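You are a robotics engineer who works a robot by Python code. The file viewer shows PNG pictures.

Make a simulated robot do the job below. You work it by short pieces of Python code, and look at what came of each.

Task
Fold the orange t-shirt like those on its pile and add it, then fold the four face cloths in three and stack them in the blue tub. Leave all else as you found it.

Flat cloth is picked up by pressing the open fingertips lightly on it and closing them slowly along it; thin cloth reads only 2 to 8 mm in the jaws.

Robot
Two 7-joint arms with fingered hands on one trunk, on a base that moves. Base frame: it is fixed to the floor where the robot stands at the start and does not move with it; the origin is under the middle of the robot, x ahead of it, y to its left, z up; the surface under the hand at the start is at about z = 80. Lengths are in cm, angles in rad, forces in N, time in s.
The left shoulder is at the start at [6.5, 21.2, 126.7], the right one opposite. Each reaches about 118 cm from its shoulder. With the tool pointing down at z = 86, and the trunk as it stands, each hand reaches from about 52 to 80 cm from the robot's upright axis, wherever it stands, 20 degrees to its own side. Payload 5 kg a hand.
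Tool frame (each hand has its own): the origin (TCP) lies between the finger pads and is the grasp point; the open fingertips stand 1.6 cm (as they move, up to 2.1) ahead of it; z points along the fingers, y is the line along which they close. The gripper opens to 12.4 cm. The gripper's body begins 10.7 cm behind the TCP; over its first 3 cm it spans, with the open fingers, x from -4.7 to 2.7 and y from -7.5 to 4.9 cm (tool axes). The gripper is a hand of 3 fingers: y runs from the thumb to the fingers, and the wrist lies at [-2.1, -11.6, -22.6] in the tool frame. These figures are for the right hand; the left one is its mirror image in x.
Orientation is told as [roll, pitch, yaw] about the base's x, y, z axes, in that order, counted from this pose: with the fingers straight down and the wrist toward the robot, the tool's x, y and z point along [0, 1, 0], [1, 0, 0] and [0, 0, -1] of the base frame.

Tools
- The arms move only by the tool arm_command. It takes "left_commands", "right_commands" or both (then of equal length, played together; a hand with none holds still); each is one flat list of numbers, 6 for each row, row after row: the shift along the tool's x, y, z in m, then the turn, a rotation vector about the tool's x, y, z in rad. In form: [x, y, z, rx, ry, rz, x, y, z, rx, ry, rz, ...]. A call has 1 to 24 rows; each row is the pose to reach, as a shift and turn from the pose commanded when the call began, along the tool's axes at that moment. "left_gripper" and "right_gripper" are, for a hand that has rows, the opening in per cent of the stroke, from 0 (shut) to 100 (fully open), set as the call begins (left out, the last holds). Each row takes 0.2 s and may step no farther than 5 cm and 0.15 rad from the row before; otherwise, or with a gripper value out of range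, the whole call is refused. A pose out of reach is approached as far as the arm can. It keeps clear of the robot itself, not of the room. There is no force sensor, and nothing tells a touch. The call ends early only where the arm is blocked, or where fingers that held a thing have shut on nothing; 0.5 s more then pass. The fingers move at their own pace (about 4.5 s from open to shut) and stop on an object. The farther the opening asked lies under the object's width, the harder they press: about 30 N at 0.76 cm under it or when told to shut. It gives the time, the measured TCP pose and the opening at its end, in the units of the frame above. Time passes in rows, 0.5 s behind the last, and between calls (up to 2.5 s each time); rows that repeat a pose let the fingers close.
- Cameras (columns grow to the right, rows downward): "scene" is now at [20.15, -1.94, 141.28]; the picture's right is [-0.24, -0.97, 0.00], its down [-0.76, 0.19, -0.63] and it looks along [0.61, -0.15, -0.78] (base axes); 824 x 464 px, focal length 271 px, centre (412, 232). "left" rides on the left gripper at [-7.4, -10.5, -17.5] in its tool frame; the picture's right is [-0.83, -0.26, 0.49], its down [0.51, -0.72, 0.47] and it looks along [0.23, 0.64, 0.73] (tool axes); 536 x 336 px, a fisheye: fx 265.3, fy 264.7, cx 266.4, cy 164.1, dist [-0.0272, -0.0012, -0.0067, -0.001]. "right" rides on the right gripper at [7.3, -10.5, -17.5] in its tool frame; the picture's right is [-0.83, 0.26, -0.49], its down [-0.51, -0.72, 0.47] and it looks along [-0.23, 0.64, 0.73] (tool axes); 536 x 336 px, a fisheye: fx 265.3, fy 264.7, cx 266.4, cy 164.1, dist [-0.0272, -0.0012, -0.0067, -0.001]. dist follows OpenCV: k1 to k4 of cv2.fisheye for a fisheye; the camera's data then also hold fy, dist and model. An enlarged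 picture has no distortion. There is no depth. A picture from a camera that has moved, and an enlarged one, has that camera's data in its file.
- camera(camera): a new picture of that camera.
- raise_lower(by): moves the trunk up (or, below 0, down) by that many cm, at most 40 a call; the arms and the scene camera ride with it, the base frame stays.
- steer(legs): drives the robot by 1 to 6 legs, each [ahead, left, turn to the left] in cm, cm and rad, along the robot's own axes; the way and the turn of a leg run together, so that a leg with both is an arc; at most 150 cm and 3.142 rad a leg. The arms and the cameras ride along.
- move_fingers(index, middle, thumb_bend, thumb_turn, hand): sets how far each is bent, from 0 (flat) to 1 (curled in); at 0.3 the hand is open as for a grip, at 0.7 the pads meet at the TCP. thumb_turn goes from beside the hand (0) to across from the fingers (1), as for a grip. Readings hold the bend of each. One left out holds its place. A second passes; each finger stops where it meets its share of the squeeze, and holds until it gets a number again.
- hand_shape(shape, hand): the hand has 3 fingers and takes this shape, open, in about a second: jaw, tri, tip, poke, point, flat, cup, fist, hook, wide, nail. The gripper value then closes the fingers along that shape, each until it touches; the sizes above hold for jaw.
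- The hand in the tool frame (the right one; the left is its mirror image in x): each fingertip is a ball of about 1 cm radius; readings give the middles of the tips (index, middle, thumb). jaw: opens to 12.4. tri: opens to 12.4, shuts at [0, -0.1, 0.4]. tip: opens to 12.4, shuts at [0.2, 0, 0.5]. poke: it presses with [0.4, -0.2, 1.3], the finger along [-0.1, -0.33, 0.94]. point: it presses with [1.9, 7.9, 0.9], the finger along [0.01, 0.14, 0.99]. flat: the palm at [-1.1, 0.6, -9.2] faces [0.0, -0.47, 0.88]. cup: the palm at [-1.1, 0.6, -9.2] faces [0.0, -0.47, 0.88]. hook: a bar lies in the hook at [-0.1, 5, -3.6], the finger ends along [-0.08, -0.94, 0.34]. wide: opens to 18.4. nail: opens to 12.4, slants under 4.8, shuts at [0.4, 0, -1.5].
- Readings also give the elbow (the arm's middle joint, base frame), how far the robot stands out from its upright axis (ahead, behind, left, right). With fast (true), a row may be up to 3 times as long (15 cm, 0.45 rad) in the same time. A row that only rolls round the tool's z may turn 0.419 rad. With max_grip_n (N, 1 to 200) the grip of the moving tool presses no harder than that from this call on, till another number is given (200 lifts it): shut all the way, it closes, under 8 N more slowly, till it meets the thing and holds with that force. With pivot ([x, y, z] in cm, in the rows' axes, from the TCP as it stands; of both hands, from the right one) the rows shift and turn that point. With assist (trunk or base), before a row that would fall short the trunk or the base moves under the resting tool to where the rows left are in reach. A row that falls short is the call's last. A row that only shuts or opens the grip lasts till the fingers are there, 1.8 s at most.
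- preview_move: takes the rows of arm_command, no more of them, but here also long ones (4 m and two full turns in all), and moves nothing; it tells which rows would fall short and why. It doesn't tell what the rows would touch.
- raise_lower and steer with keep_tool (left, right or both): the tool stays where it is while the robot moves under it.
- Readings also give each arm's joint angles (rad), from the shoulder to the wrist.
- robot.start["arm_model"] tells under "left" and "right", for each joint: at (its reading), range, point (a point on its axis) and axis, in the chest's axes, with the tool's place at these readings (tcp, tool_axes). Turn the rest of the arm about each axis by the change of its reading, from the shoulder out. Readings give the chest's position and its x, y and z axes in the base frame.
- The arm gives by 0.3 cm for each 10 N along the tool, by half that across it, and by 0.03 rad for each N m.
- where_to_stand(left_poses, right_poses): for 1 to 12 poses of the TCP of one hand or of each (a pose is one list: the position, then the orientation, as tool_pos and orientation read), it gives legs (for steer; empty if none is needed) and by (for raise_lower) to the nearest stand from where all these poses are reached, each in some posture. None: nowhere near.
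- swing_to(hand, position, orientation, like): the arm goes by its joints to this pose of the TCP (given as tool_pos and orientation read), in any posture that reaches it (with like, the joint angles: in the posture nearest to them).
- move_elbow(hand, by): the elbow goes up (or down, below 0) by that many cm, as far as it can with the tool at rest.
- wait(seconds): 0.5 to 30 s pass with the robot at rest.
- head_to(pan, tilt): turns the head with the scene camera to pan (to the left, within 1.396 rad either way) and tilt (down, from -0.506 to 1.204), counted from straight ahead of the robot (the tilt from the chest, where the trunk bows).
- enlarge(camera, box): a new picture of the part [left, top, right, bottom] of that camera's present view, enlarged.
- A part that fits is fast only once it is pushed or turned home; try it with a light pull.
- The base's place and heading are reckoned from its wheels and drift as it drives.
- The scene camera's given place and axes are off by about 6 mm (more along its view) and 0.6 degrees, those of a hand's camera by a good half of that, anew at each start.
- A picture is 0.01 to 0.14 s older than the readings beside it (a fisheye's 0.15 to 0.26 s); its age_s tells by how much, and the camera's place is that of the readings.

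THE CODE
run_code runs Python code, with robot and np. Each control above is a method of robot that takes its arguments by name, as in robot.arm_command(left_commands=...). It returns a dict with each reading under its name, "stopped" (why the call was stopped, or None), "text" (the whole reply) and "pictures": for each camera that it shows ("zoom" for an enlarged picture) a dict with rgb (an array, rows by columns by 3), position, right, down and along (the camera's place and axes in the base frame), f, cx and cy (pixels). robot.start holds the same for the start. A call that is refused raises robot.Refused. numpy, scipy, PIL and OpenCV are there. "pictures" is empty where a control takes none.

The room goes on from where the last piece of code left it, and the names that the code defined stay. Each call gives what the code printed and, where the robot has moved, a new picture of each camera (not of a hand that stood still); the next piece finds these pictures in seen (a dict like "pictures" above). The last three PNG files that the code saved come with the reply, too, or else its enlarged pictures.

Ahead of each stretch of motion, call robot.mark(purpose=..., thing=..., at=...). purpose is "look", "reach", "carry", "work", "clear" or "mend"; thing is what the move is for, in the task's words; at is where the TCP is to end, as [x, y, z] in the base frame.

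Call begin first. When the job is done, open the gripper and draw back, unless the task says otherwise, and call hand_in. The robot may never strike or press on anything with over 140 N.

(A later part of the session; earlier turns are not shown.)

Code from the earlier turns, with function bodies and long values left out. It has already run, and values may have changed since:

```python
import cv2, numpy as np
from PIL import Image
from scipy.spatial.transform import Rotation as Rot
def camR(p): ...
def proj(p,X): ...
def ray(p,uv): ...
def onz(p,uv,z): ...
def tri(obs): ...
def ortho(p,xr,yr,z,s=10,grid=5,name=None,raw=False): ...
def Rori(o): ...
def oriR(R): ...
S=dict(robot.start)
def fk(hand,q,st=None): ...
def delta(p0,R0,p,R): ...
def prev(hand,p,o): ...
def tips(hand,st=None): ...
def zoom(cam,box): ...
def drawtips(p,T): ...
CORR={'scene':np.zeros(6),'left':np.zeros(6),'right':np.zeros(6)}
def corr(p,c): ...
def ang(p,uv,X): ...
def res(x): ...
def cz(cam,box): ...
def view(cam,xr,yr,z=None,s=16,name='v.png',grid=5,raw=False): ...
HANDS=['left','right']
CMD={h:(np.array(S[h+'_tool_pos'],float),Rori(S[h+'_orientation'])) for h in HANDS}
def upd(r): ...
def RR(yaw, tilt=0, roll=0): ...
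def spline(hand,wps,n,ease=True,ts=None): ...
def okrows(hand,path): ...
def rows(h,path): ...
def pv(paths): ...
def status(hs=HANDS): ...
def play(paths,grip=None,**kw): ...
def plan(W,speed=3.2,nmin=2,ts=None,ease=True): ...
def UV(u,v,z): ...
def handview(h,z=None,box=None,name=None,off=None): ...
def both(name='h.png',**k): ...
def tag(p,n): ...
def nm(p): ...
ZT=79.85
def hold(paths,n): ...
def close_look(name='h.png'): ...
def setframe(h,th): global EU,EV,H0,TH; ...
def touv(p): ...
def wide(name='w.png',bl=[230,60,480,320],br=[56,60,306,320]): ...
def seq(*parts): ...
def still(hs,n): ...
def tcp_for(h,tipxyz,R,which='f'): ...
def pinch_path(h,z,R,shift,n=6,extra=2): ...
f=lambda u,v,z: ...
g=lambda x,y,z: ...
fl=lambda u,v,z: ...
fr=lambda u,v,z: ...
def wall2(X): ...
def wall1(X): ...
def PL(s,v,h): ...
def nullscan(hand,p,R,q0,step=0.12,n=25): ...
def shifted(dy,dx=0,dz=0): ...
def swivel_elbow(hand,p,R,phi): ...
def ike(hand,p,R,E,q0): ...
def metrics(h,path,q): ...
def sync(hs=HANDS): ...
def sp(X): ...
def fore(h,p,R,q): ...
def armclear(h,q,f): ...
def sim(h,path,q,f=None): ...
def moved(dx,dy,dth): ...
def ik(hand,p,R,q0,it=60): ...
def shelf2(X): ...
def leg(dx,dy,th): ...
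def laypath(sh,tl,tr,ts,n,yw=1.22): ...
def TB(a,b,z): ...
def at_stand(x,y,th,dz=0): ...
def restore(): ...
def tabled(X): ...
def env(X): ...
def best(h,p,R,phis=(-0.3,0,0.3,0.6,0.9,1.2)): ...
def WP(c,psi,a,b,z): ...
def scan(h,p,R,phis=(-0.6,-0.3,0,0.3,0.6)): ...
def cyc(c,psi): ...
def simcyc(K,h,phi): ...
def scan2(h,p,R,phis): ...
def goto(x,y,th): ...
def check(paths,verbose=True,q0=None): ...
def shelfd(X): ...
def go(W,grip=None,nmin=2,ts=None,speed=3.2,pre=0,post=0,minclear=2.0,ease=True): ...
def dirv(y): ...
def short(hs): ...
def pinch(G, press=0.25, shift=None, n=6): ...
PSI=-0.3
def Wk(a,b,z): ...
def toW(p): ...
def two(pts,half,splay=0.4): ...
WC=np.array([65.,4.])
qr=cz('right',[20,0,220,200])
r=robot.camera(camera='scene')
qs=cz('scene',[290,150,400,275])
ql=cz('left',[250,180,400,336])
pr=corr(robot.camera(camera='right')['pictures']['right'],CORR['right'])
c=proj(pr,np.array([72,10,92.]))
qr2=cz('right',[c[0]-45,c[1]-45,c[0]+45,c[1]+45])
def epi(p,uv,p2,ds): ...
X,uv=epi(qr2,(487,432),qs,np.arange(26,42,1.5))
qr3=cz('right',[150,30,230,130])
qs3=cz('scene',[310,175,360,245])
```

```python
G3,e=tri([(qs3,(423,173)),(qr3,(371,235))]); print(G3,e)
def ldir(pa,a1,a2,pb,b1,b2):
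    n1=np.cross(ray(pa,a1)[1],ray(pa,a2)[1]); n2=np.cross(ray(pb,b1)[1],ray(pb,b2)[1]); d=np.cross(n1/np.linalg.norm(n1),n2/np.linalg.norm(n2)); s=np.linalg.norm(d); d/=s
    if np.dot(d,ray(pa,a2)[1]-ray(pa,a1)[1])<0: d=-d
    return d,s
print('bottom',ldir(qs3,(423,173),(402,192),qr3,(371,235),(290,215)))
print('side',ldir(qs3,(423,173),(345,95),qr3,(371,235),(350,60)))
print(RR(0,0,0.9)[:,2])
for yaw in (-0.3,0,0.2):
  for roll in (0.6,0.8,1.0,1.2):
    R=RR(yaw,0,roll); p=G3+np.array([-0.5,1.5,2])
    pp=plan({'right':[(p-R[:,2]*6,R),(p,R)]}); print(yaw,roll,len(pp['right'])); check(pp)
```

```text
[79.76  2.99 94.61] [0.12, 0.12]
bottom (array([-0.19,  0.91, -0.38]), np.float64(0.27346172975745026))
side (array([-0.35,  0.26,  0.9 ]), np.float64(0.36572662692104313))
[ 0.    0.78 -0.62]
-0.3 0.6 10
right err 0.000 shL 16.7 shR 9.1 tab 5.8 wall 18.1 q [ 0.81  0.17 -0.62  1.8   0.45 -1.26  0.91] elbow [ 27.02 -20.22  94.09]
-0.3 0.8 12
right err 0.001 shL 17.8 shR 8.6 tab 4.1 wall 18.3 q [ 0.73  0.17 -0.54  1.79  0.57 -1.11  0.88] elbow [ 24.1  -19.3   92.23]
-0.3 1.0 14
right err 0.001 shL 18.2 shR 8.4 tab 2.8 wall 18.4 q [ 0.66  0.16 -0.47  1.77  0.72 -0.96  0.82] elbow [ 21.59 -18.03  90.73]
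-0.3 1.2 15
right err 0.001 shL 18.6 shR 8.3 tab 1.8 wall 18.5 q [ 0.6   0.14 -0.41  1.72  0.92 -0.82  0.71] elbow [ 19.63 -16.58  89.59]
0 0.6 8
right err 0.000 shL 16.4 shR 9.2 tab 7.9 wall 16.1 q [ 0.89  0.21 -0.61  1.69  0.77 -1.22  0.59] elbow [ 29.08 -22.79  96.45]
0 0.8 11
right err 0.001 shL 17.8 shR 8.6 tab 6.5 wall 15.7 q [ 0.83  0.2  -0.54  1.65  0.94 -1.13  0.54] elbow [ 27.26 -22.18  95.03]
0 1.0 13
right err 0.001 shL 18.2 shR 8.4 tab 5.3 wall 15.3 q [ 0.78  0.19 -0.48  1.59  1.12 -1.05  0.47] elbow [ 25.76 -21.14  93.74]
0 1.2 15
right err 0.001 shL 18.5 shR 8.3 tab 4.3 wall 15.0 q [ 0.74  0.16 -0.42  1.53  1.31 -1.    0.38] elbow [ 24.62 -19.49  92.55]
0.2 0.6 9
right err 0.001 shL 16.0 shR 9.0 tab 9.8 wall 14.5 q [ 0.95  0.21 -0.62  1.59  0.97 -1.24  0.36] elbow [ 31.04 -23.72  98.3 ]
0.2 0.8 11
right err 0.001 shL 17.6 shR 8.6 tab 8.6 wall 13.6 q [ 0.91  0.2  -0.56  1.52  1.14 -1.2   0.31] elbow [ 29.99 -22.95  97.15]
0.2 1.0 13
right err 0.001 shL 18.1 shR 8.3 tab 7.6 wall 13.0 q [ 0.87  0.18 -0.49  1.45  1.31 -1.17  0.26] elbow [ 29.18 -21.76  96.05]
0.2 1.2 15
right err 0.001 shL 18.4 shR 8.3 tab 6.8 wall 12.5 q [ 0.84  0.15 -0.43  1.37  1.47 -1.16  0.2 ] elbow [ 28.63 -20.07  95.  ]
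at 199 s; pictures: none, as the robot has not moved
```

```python
bd=np.array([-0.19,0.91,-0.38]); sd=np.array([-0.35,0.26,0.9])
GP=G3+2.0*bd+2.0*sd; Rg=RR(0.28,0.18,0.9); print(GP,Rg[:,1],Rg[:,2])
robot.mark(purpose='reach',thing='grey face cloth',at=list(GP))
r=go({'right':[(GP-Rg[:,2]*6.5,Rg)]},grip={'right':36})
short(['right'])
im,q=handview('right',box=[180,110,380,310]); 
for X,c in((G3,(255,0,0)),(GP,(0,0,255))):
    uv=proj(q,X); cv2.drawMarker(im,(int(uv[0]),int(uv[1])),c,0,12,1)
Image.fromarray(im).save('c.png')
qs3=cz('scene',[310,160,400,245]); Image.fromarray(qs3['rgb']).save('a.png')
```

```text
[78.68  5.33 95.65] [0.95 0.27 0.18] [-0.11  0.78 -0.61]
right err 0.001 shL 19.9 shR 8.5 tab 9.2 wall 14.6 q [ 0.91  0.25 -0.49  1.47  1.42 -1.14  0.04] elbow [ 29.04 -25.3   97.71]
right [79.45  0.27 99.65] lag 0.02 open 4.23 tips y [3.17, 3.18, -3.36] z [100.63  98.6   98.88] elbow [29.1, -25.1, 97.71]
at 202 s; pictures: scene, right, c.png, a.png
```

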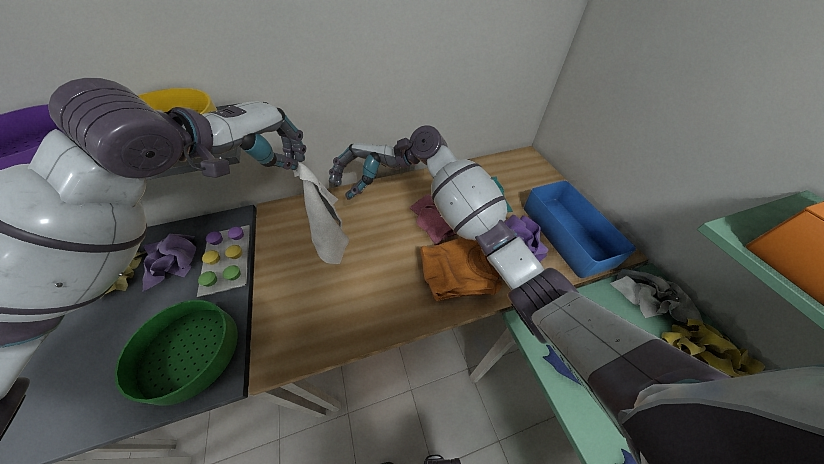

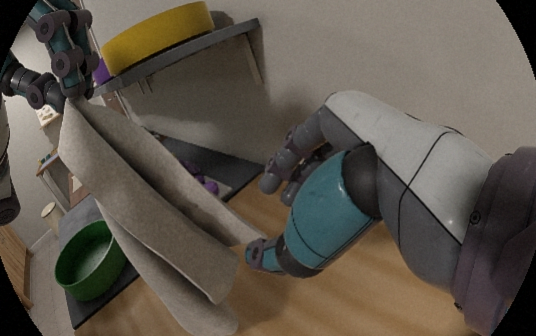

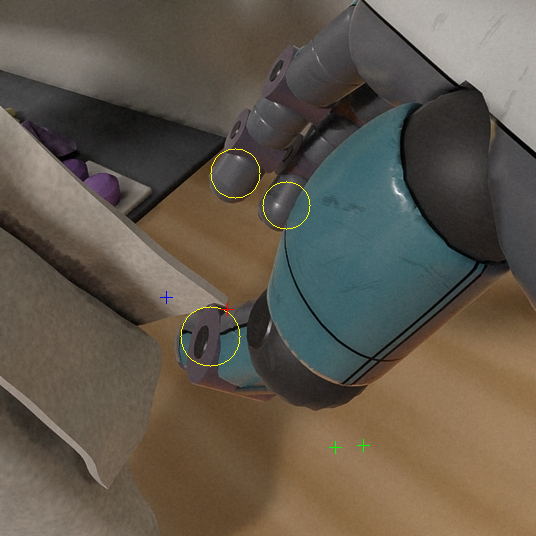

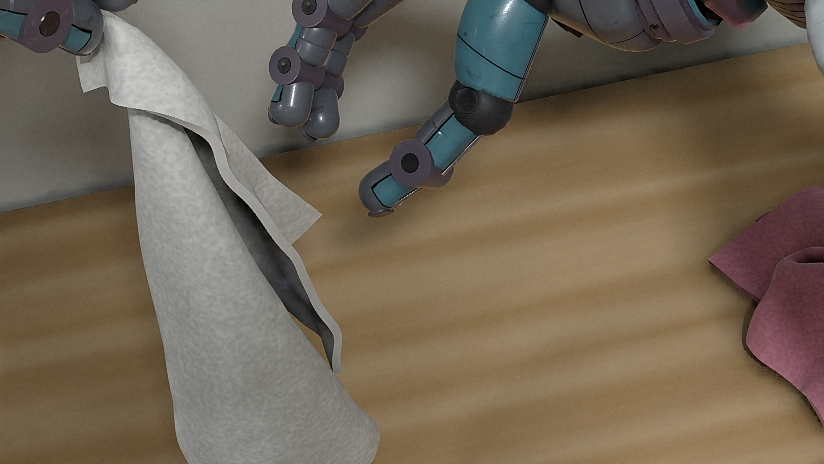

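```python
X,e=tri([(qs3,(321,214)),(q,(227,302))]); print(X,e,proj(q,G3),proj(qs3,G3))
if np.linalg.norm(X-G3)<0.8:
    GP=(X+G3)/2+2.0*bd+2.0*sd
    r=go({'right':[(GP,Rg)]},nmin=4)
    r=play(still(['right'],7),grip={'right':0})
    short(['right'])
    q=cz('right',[200,130,340,290]); Image.fromarray(q['rgb']).save('c.png')
    qs3=cz('scene',[300,160,390,245]); Image.fromarray(qs3['rgb']).save('a.png')
```

```text
[79.49  2.52 95.39] [0.15, 0.15] [227.73 309.68] [311.85 222.15]
at 202 s; pictures: none, as the robot has not moved
```

```python
print(S['left_tool_pos'],S['chest position'])
GP=X+2.1*bd+2.0*sd; print(GP)
r=go({'right':[(GP,Rg)]},nmin=4)
r=play(still(['right'],7),grip={'right':0})
short(['right'])
q=cz('right',[200,130,340,290]); Image.fromarray(q['rgb']).save('c.png')
qs3=cz('scene',[300,160,390,245]); Image.fromarray(qs3['rgb']).save('a.png')
```

```text
[72.01, 10.04, 114.87] [9.83, 15.18, 134.21]
[78.39  4.96 96.39]
right err 0.000 shL 17.9 shR 21.0 tab 7.2 wall 14.9 q [ 0.85  0.21 -0.53  1.49  1.36 -1.09  0.05] elbow [ 27.97 -22.75  95.71]
right [78.32  4.94 96.36] lag -0.03 open 0.0 tips y [0.71, 0.0, -0.89] z [96.88 94.71 95.95] elbow [27.91, -22.79, 95.71]
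at 206 s; pictures: scene, right, c.png, a.png
```

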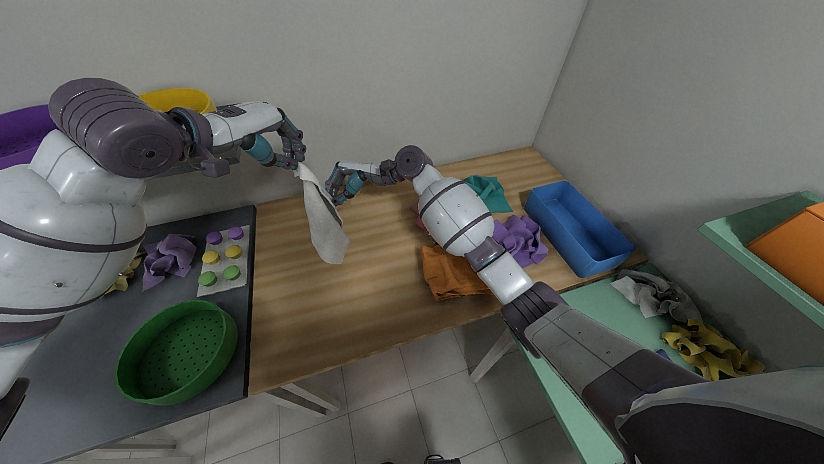

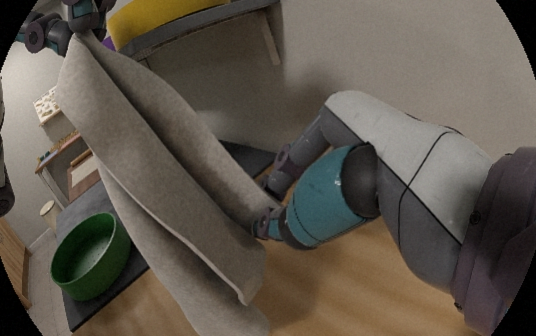

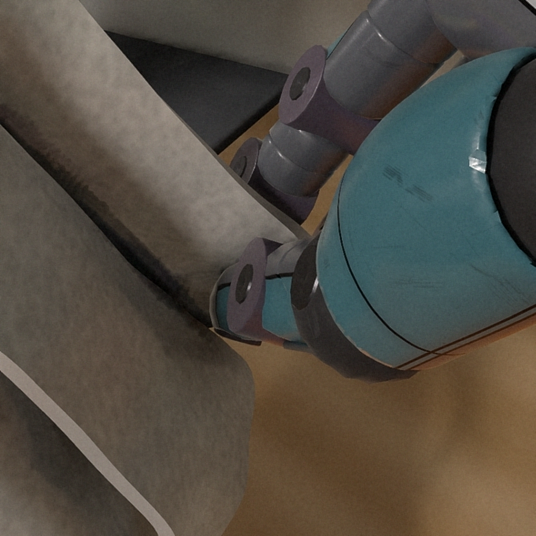

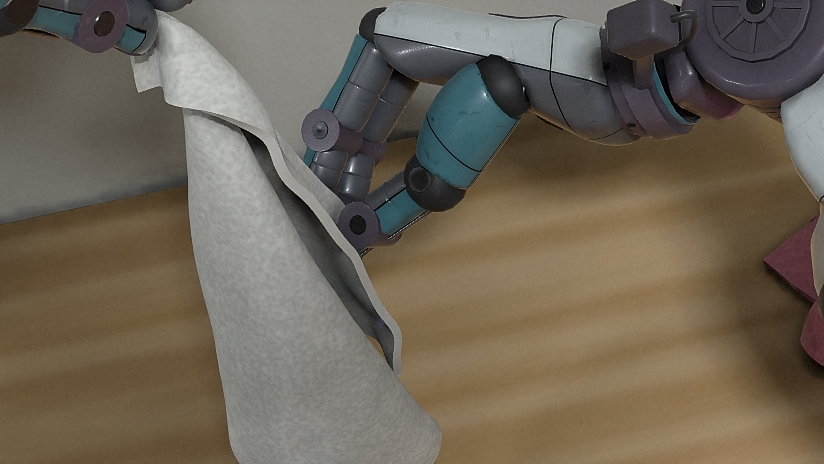

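```python
W={'left':[(Wk(8.0,9.0,113.5),RR(-0.8,0.3)),(Wk(10,9.3,111),RR(-0.7,0.22))],
   'right':[(Wk(11.5,-4.5,101.5),RR(0.1,0.2,0.65)),(Wk(10,-9.3,111),RR(PSI+0.2,0.2,0.3))]}
print(toW(CMD['left'][0]),toW(CMD['right'][0]))
pp=plan(W,speed=2.6); print([round(float(np.linalg.norm(a[0]-b[0])),1) for a,b in zip(pp['left'],pp['right'])])
robot.mark(purpose='work',thing='grey face cloth',at=list(W['right'][-1][0]))
r=go(W,speed=2.6)
short(HANDS)
qs=cz('scene',[290,140,450,290]); Image.fromarray(qs['rgb']).save('a.png'); wide()
```

```text
[4.91 7.8 ] [12.51  4.87]
[19.8, 19.3, 18.9, 18.6, 18.2, 18.2, 18.4, 18.5, 18.6]
left err 0.001 shL 7.5 shR 71.5 tab 20.4 wall 22.1 q [ 0.92  0.79 -0.47  2.18  0.76 -1.39  0.48] elbow [ 52.06  57.04 107.39]
right err 0.000 shL 18.8 shR 10.6 tab 7.2 wall 16.9 q [ 0.98  0.45 -0.58  2.1   0.63 -1.45  0.72] elbow [ 26.21 -33.91 101.9 ]
arm gap 12.3
left [ 77.27   9.92 110.94] lag -0.06 open 0.03 tips y [1.69, 0.72, -0.21] z [110.86 110.53 110.72] elbow [51.98, 57.1, 107.29]
right [ 71.77  -7.85 110.98] lag -0.02 open 0.0 tips y [0.71, 0.0, -0.89] z [110.86 110.07 110.4 ] elbow [26.21, -33.59, 101.58]
at 209 s; pictures: scene, right, left, a.png, w.png
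```

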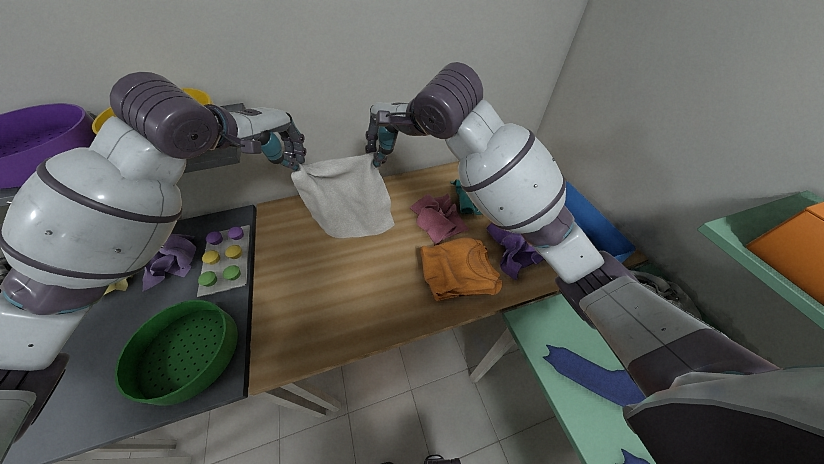

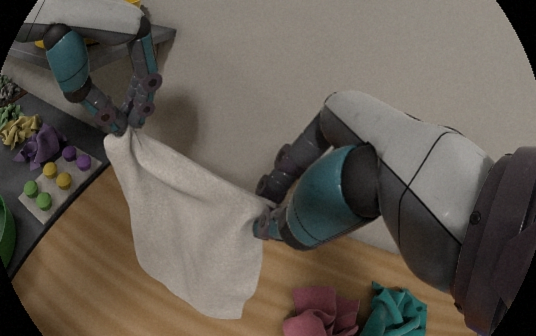

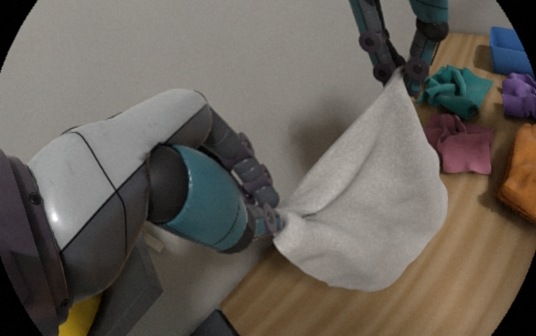

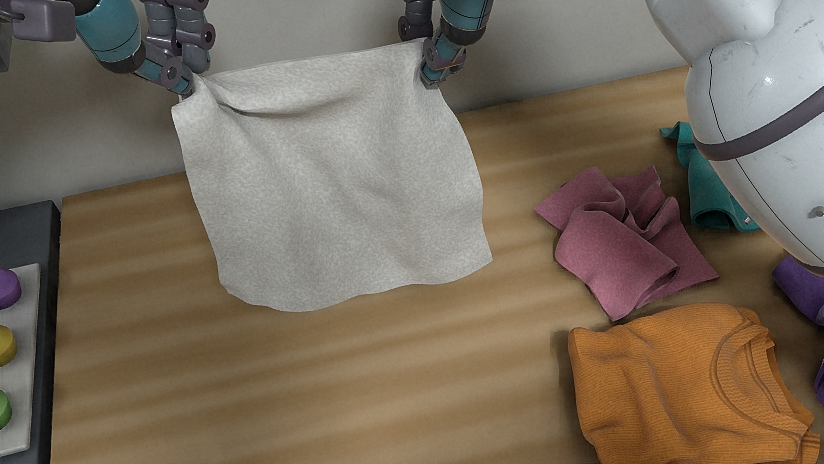

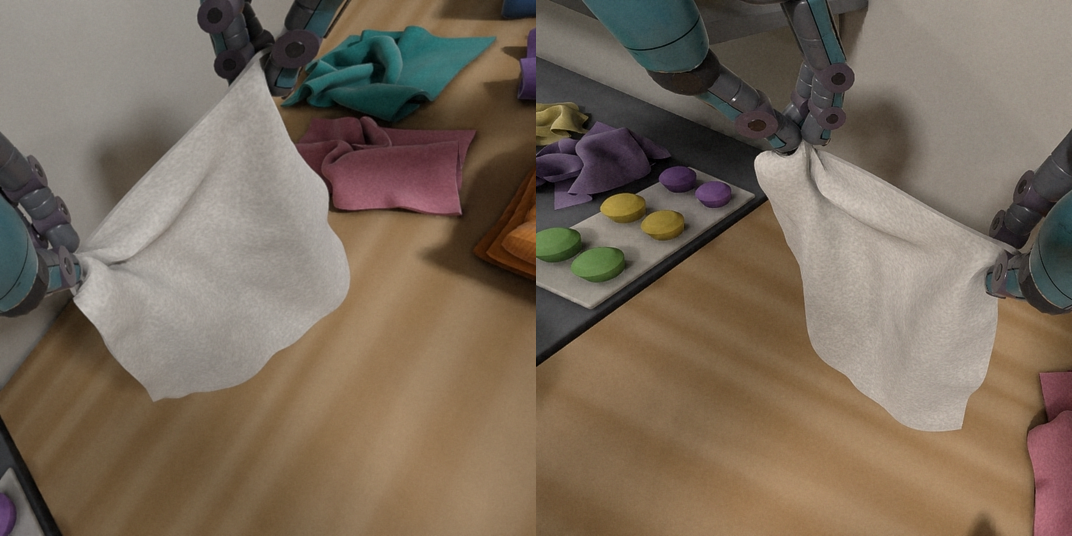

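```python
ql=cz('left',[230,60,480,320]); qr=cz('right',[56,60,306,320])
for nm,o in (('RB',[(qs,(492,260)),(qr,(425,429))]),('LB',[(qs,(220,285)),(ql,(155,400))])):
    X,e=tri(o); print(nm,X,toW(X),e)
q1=cz('left',[250,150,370,270]); q2=cz('right',[100,100,280,240])
Image.fromarray(np.hstack([q1['rgb'],q2['rgb']])).save('c.png')
print(ZT)
```

```text
RB [68.98 -9.96 88.82] [  7.93 -12.16] [0.28, 0.28]
LB [79.98 13.   86.17] [11.65 13.03] [0.57, 0.57]
79.85
at 212 s; pictures: c.png
```

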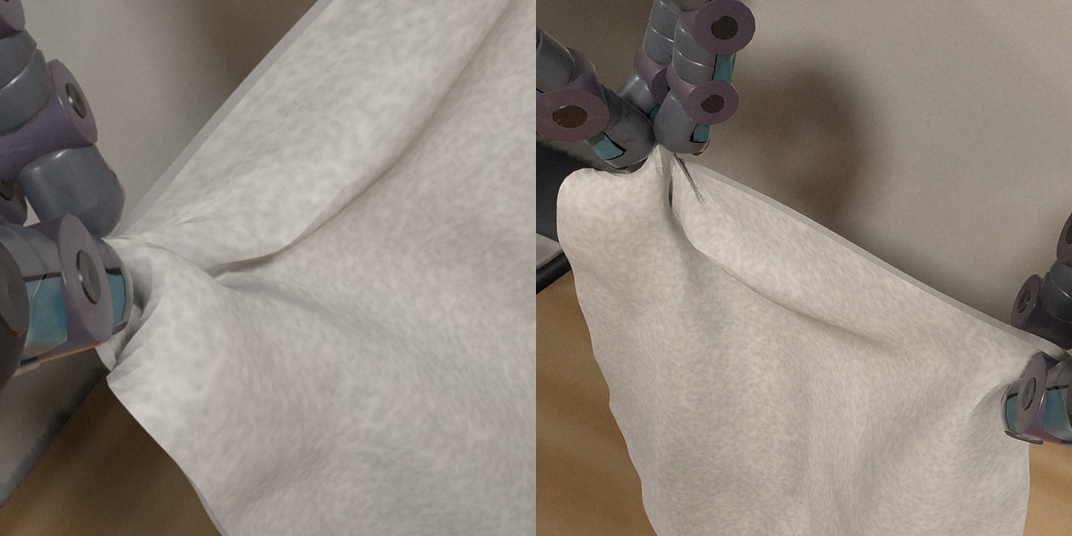

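```python
def two2(pts,half,da=0,dz=0,yl=-0.4,yr=0.2,rr=0.3,rl=0):
    return {'left':[(Wk(a,half,z),RR(PSI+yl,t,rl)) for a,z,t in pts],'right':[(Wk(a+da*min(1,max(0,(104-z)/15)),-half,z+dz*min(1,max(0,(z-89)/15))),RR(PSI+yr,t,rr)) for a,z,t in pts]}
W=two2([(14.5,106.5,0.22),(11,103,0.2),(5.5,98.5,0.18),(-3,90.5,0.14),(-10.5,84.5,0.1)],9.45,da=2,dz=-2)
pp=plan(W,speed=2.4); print(len(pp['left'])); check(pp); print(pv(pp))
```

```text
17
left err 0.001 shL 5.3 shR 69.8 tab 17.0 wall 17.6 q [ 0.23  0.9  -0.53  2.37  0.29 -1.08  0.64] elbow [ 32.91  67.93 102.37]
right err 0.001 shL 26.6 shR 11.3 tab 4.7 wall 20.0 q [ 0.39  0.59 -0.67  2.25  0.3  -1.13  0.77] elbow [  2.39 -31.07  93.16]
arm gap 11.9
every row is in reach
at 213 s; pictures: scene
```

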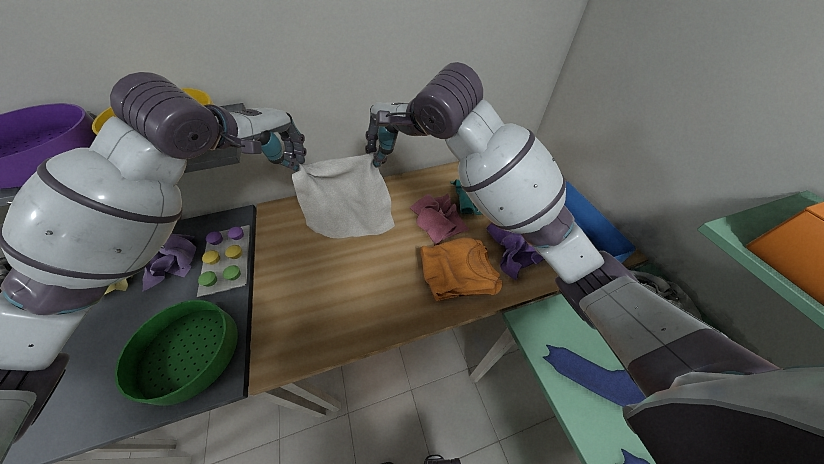

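```python
robot.mark(purpose='work',thing='grey face cloth',at=list(W['right'][-1][0]))
r=go(W,speed=2.4); short(HANDS)
def wview(name='v.png',ar=(-20,20),br=(-20,20),z=None,cam='scene',s=20,grid=5):
    z=ZT+0.5 if z is None else z
    p=corr(robot.camera(camera=cam)['pictures'][cam],CORR[cam])
    uv=proj(p,np.array([Wk(a,b,z) for a in ar for b in br])); H,W_=p['rgb'].shape[:2]
    q=cz(cam,[max(0,uv[:,0].min()-3),max(0,uv[:,1].min()-3),min(W_,uv[:,0].max()+3),min(H,uv[:,1].max()+3)])
    q2=dict(q); Rw=Rot.from_euler('z',-PSI).as_matrix()
    q2['position']=Rw@(q['position']-np.r_[WC,0])
    for k in('right','down','along'): q2[k]=Rw@np.array(q[k])
    return ortho(q2,ar,br,z,s=s,name=name,grid=grid),q
im,q=wview(); wide()
```

```text
left err 0.001 shL 5.3 shR 69.8 tab 17.0 wall 17.6 q [ 0.23  0.9  -0.53  2.37  0.29 -1.08  0.64] elbow [ 32.91  67.93 102.37]
right err 0.001 shL 26.6 shR 11.3 tab 4.7 wall 20.0 q [ 0.39  0.59 -0.67  2.25  0.3  -1.13  0.77] elbow [  2.39 -31.07  93.16]
arm gap 11.9
left [57.77 16.07 84.46] lag -0.04 open 0.03 tips y [1.69, 0.72, -0.21] z [84.18 83.96 84.26] elbow [32.5, 67.7, 102.0]
right [54.05 -2.46 84.46] lag -0.04 open 0.0 tips y [0.71, 0.0, -0.89] z [84.27 83.53 83.96] elbow [2.1, -30.71, 93.0]
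at 217 s; pictures: scene, right, left, v.png, w.png
```

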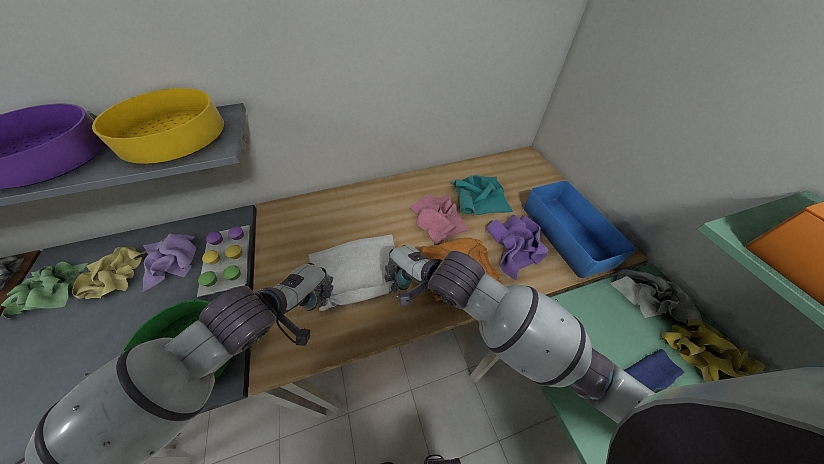

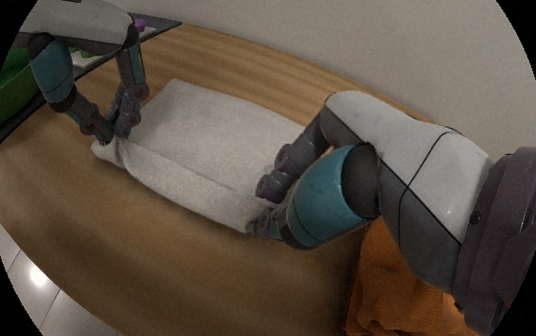

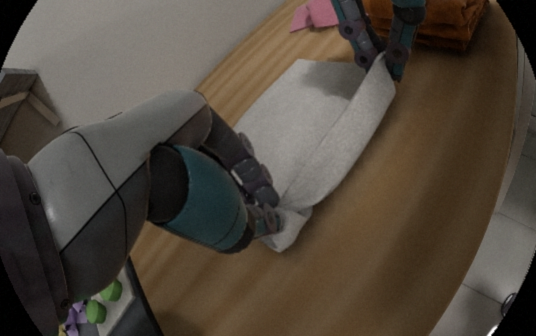

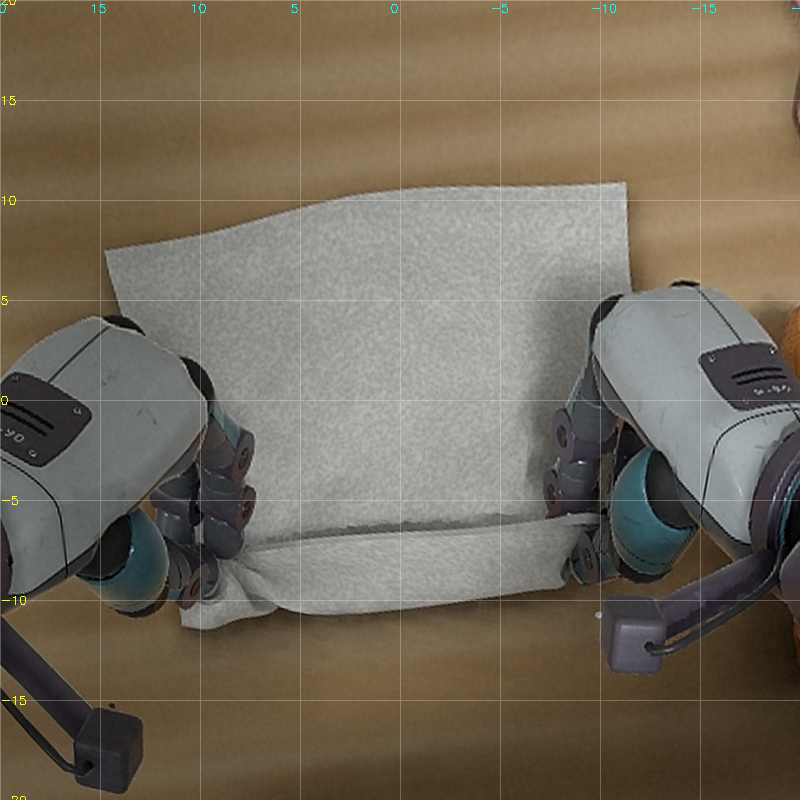

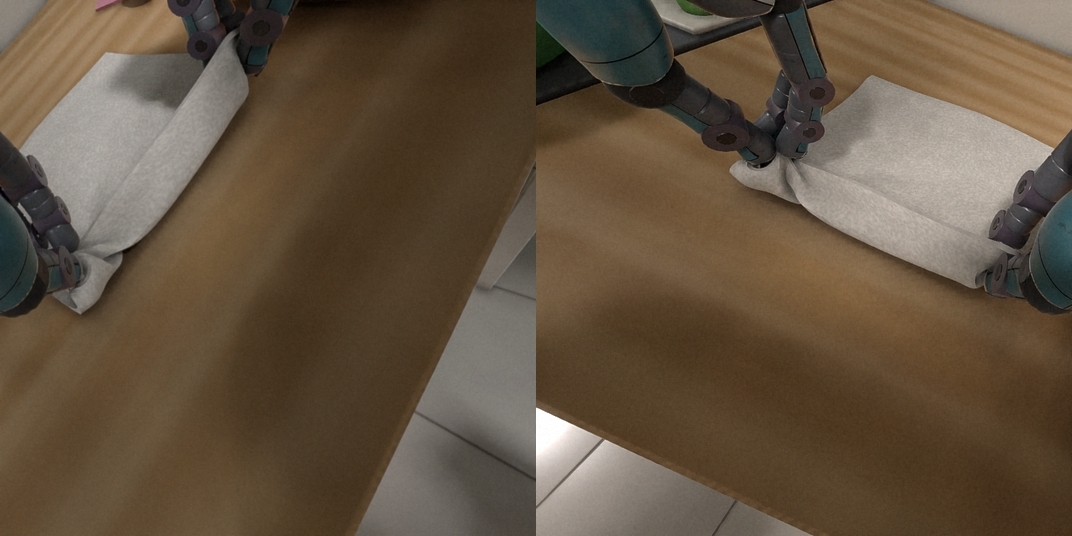

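```python
W={'left':[(Wk(-7,9.5,86.3),RR(PSI-0.35,-0.05)),(Wk(-3.5,9.55,85.2),RR(PSI-0.3,-0.2)),(Wk(-1.4,9.6,83.0),RR(PSI-0.3,-0.3))],
   'right':[(Wk(-5.5,-9.45,85.3),RR(PSI+0.2,-0.08,0.28)),(Wk(-2.8,-9.45,84.6),RR(PSI+0.2,-0.25,0.24)),(Wk(-0.8,-9.45,83.2),RR(PSI+0.2,-0.4,0.2))]}
robot.mark(purpose='work',thing='grey face cloth',at=list(W['right'][-1][0]))
r=go(W,speed=2.0); short(HANDS)
im,q=wview(); wide()
```

```text
left err 0.000 shL 13.2 shR 69.8 tab 12.7 wall 29.2 q [ 0.63  0.7  -0.62  2.03  0.62 -1.53  0.53] elbow [43.85 56.21 99.  ]
right err 0.000 shL 32.5 shR 14.7 tab 4.6 wall 30.0 q [ 0.76  0.41 -0.73  1.87  0.65 -1.62  0.69] elbow [ 20.12 -29.19  95.16]
arm gap 5.2
left [66.55 13.53 82.95] lag -0.05 open 0.03 tips y [1.69, 0.72, -0.21] z [82.01 82.18 82.84] elbow [43.9, 56.2, 99.01]
right [61.46 -4.71 83.22] lag 0.02 open 0.0 tips y [0.71, 0.0, -0.89] z [82.6  82.52 83.19] elbow [20.21, -28.98, 94.99]
at 219 s; pictures: scene, right, left, v.png, w.png
```

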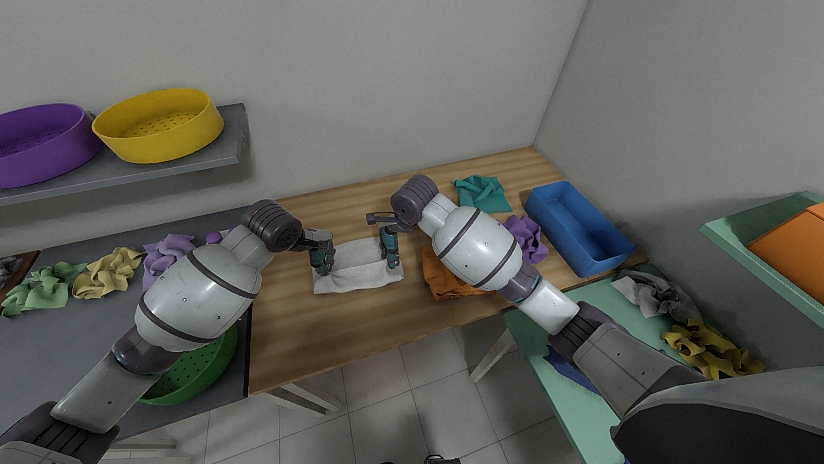

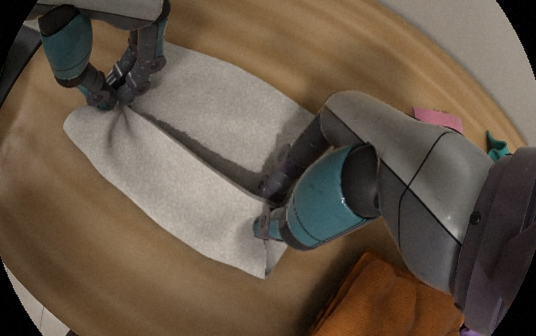

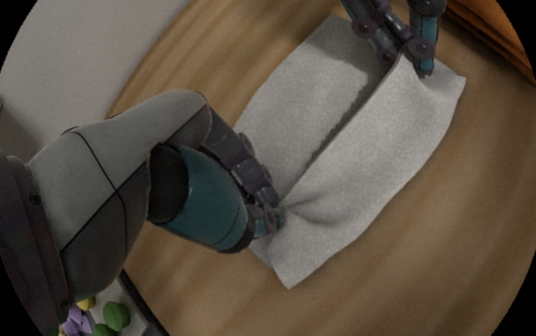

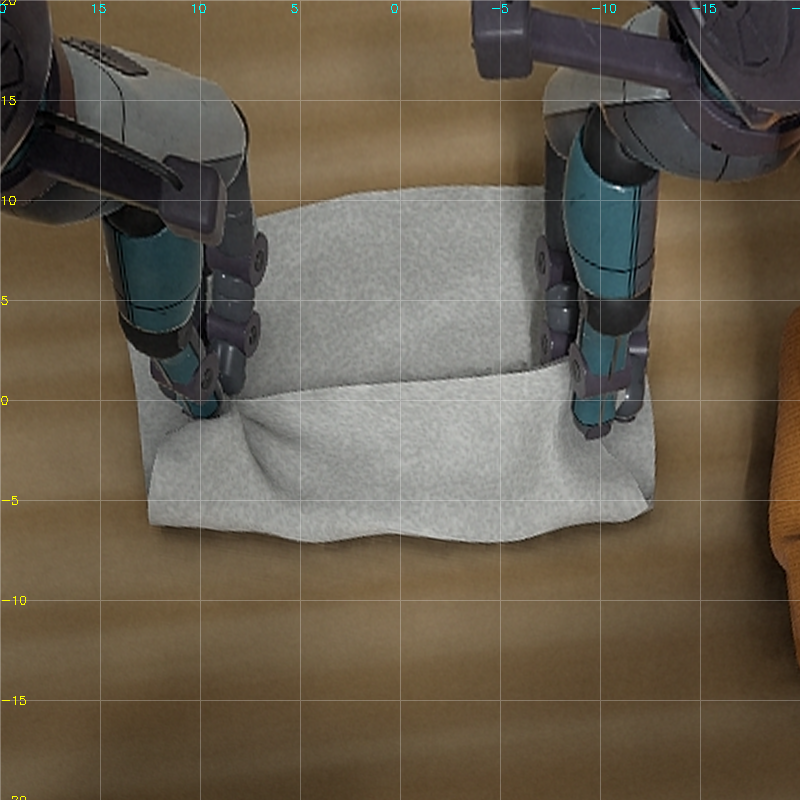

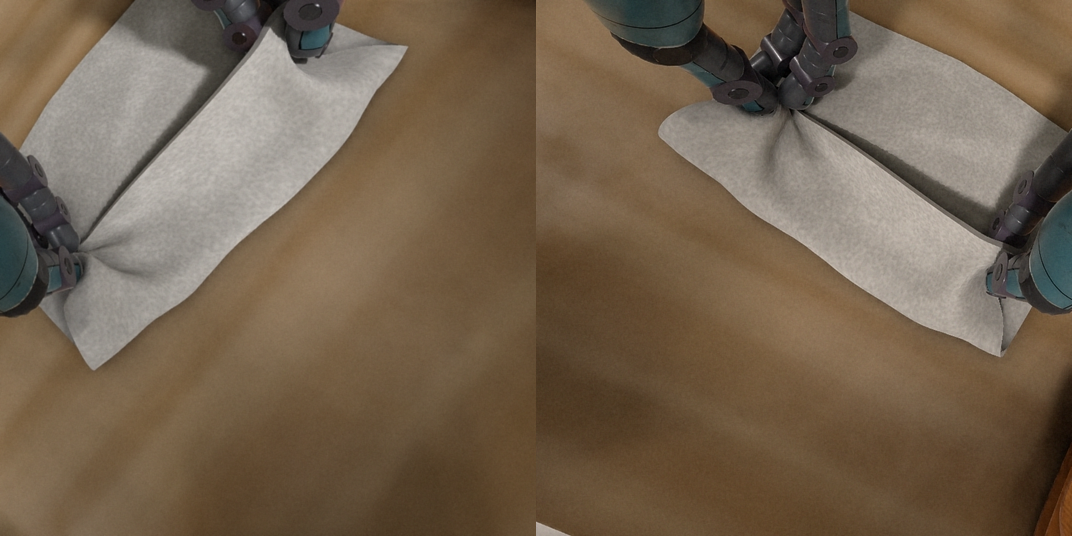

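```python
RL=RR(PSI-0.1,0.02); RRt=RR(PSI+0.15,0.0)
W={'left':[(Wk(-0.6,10.2,86),RR(PSI-0.27,-0.22)),(Wk(4.5,12.2,86),RL)],
   'right':[(Wk(0.5,-9.45,86.3),RR(PSI+0.2,-0.3,0.15)),(Wk(7.3,-9.2,86.3),RRt)]}
robot.mark(purpose='reach',thing='grey face cloth',at=list(W['right'][-1][0]))
r=go(W,speed=2.4,pre=3,grip={'left':28,'right':28}); short(HANDS)
im,q=wview(); both(z=ZT+0.5)
```

```text
left err 0.000 shL 13.2 shR 71.3 tab 12.7 wall 25.5 q [ 0.54  0.72 -0.53  2.1   0.36 -1.33  0.7 ] elbow [41.13 58.46 98.6 ]
right err 0.000 shL 28.4 shR 16.3 tab 6.5 wall 25.4 q [ 0.8   0.41 -0.82  1.92  0.27 -1.44  0.71] elbow [ 21.42 -29.57  95.92]
arm gap 3.8
left [72.91 14.38 85.91] lag -0.09 open 3.36 tips y [2.65, 2.68, -2.89] z [85.43 85.4  85.42] elbow [40.9, 58.49, 98.5]
right [69.27 -6.96 86.32] lag 0.02 open 3.6 tips y [2.65, 2.63, -2.74] z [85.85 85.82 86.01] elbow [21.5, -29.61, 95.99]
at 222 s; pictures: scene, right, left, v.png, h.png
```

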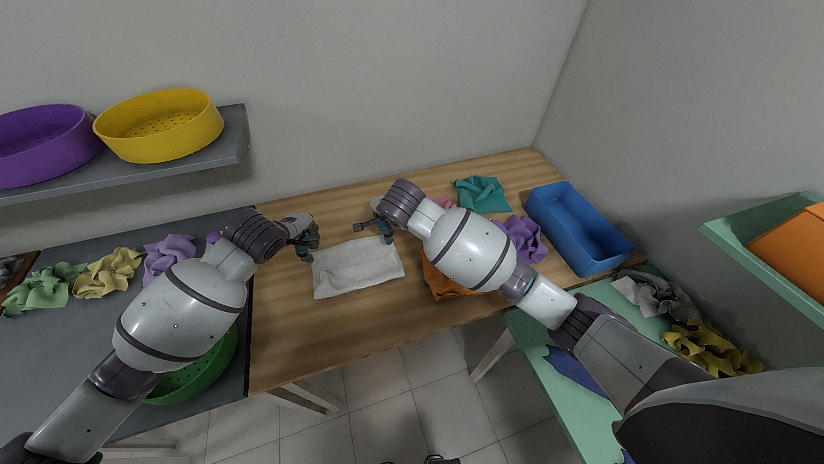

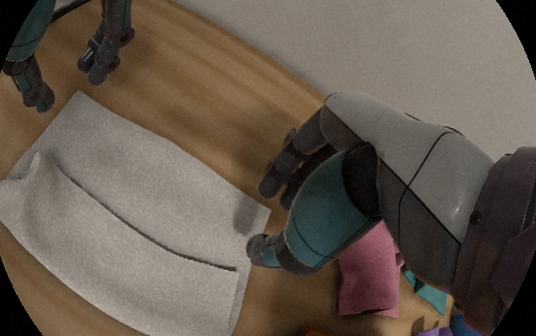

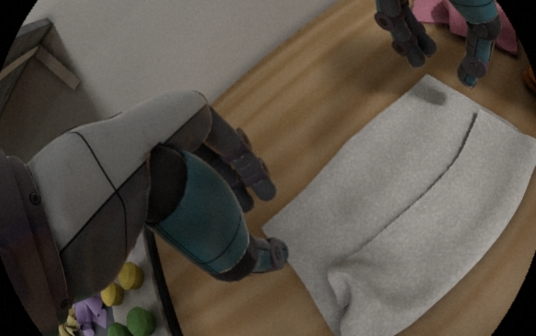

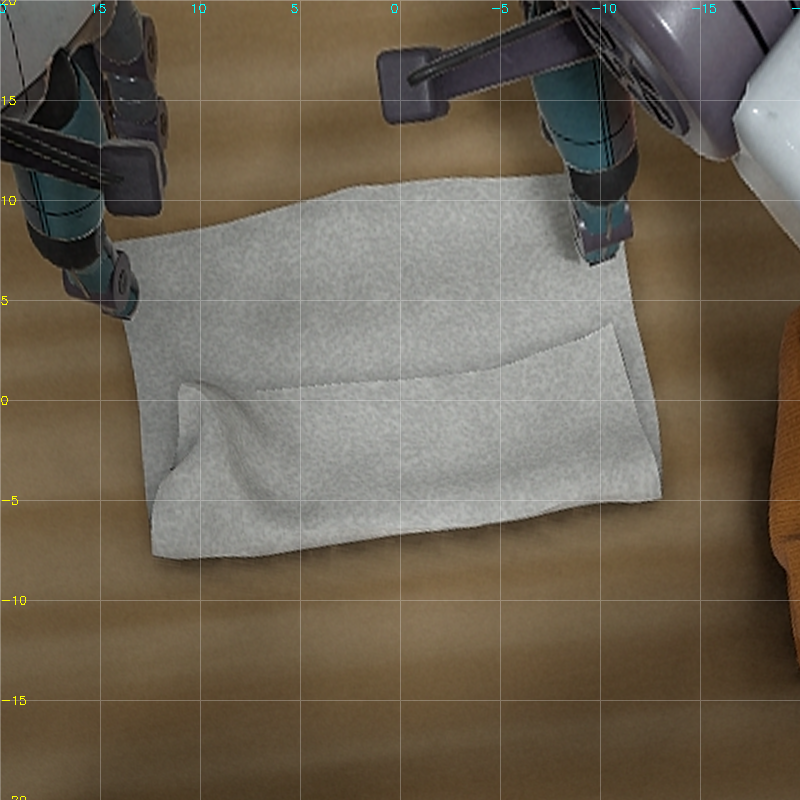

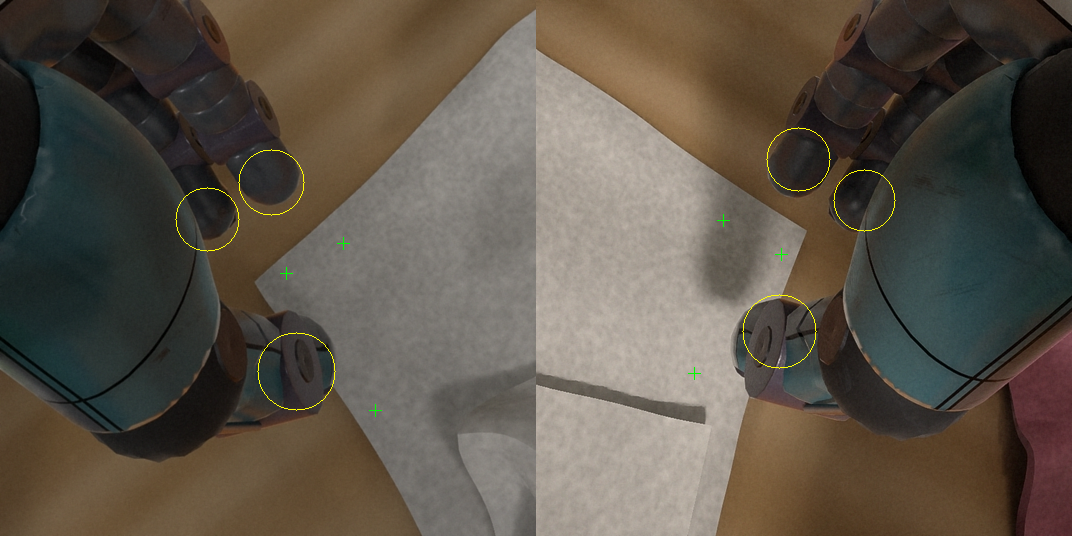

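```python
G={'left':(Wk(4.65,12.0,81.4),RL),'right':(Wk(7.75,-8.65,81.8),RRt)}
pinch(G,press=0.33); close_look()
```

```text
left [72.89 14.12 81.84] lag 0.44 open 3.42 tips y [2.65, 2.68, -2.78] z [81.35 81.32 81.42] elbow [39.58, 57.92, 97.51]
right [69.81 -6.53 82.15] lag 0.35 open 3.62 tips y [2.72, 2.74, -2.74] z [81.67 81.84 81.83] elbow [20.6, -28.39, 95.0]
left [72.87 14.1  81.77] lag 0.26 open 0.0 tips y [-0.26, -0.04, -1.55] z [81.52 81.46 81.53] elbow [39.62, 58.0, 97.38]
right [69.8  -6.46 82.37] lag 0.55 open 0.0 tips y [-0.37, 0.37, -1.39] z [82.05 81.88 81.99] elbow [20.69, -28.38, 94.99]
at 226 s; pictures: scene, right, left, h.png
```

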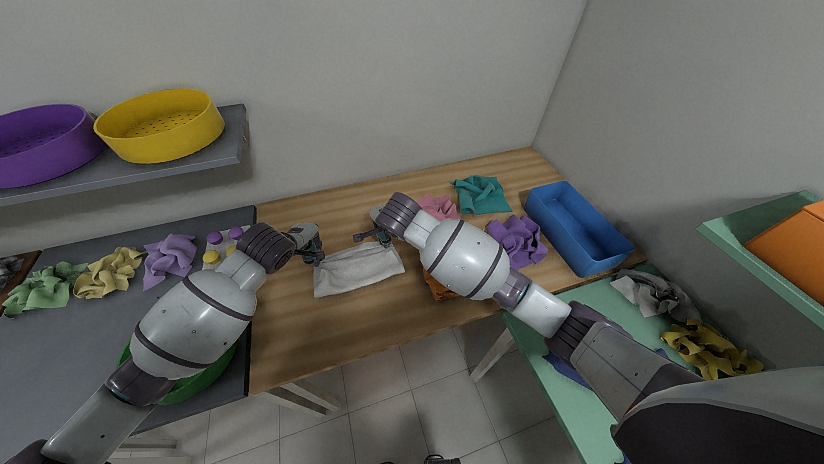

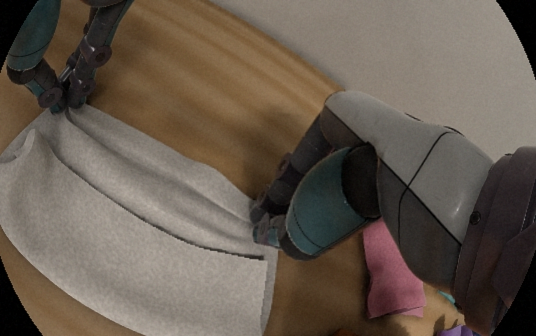

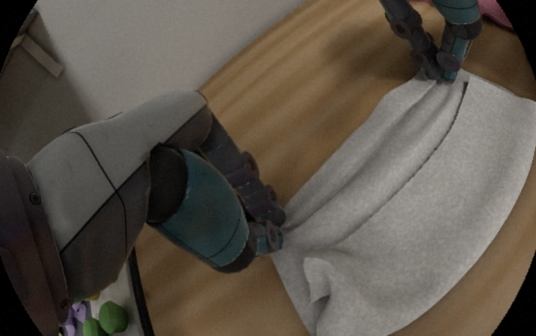

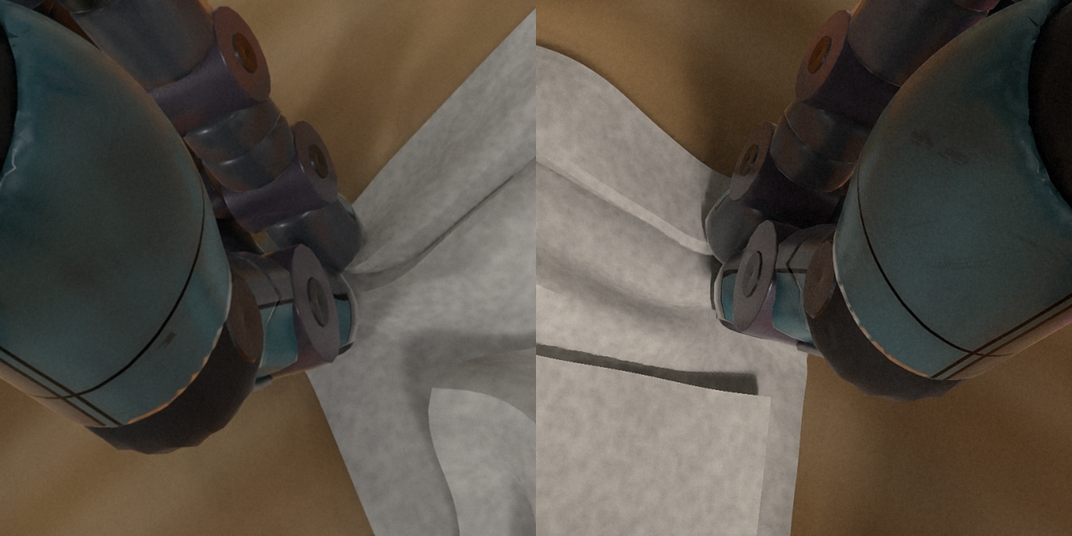

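```python
W={'left':[(Wk(3.6,11.9,85.0),RR(PSI-0.1,0.12)),(Wk(0.3,11.6,86.3),RR(PSI-0.1,0.3)),(Wk(-3.0,11.2,84.3),RR(PSI-0.1,0.45))],
   'right':[(Wk(6.5,-8.75,85.5),RR(PSI+0.15,0.12)),(Wk(2.8,-9.1,86.9),RR(PSI+0.15,0.3)),(Wk(-1.0,-9.5,84.6),RR(PSI+0.15,0.45))]}
robot.mark(purpose='work',thing='grey face cloth',at=list(W['right'][-1][0]))
r=go(W,speed=1.8); short(HANDS)
im,q=wview(); wide()
```

```text
left err 0.000 shL 15.7 shR 72.2 tab 11.6 wall 25.9 q [ 0.1   0.72 -0.45  2.26 -0.28 -0.91  0.94] elbow [25.94 63.95 96.61]
right err 0.001 shL 28.9 shR 15.8 tab 4.0 wall 25.4 q [ 0.46  0.54 -0.87  2.15 -0.34 -1.07  0.95] elbow [  5.76 -29.8   92.51]
arm gap 3.3
left [65.45 15.61 84.23] lag -0.07 open 0.0 tips y [-0.24, 0.04, -1.36] z [83.85 83.91 83.43] elbow [25.98, 64.0, 96.58]
right [61.25 -4.8  84.61] lag 0.01 open 0.03 tips y [0.48, 0.48, -0.93] z [84.32 84.37 84.08] elbow [5.9, -30.1, 92.58]
at 228 s; pictures: scene, right, left, v.png, w.png
```

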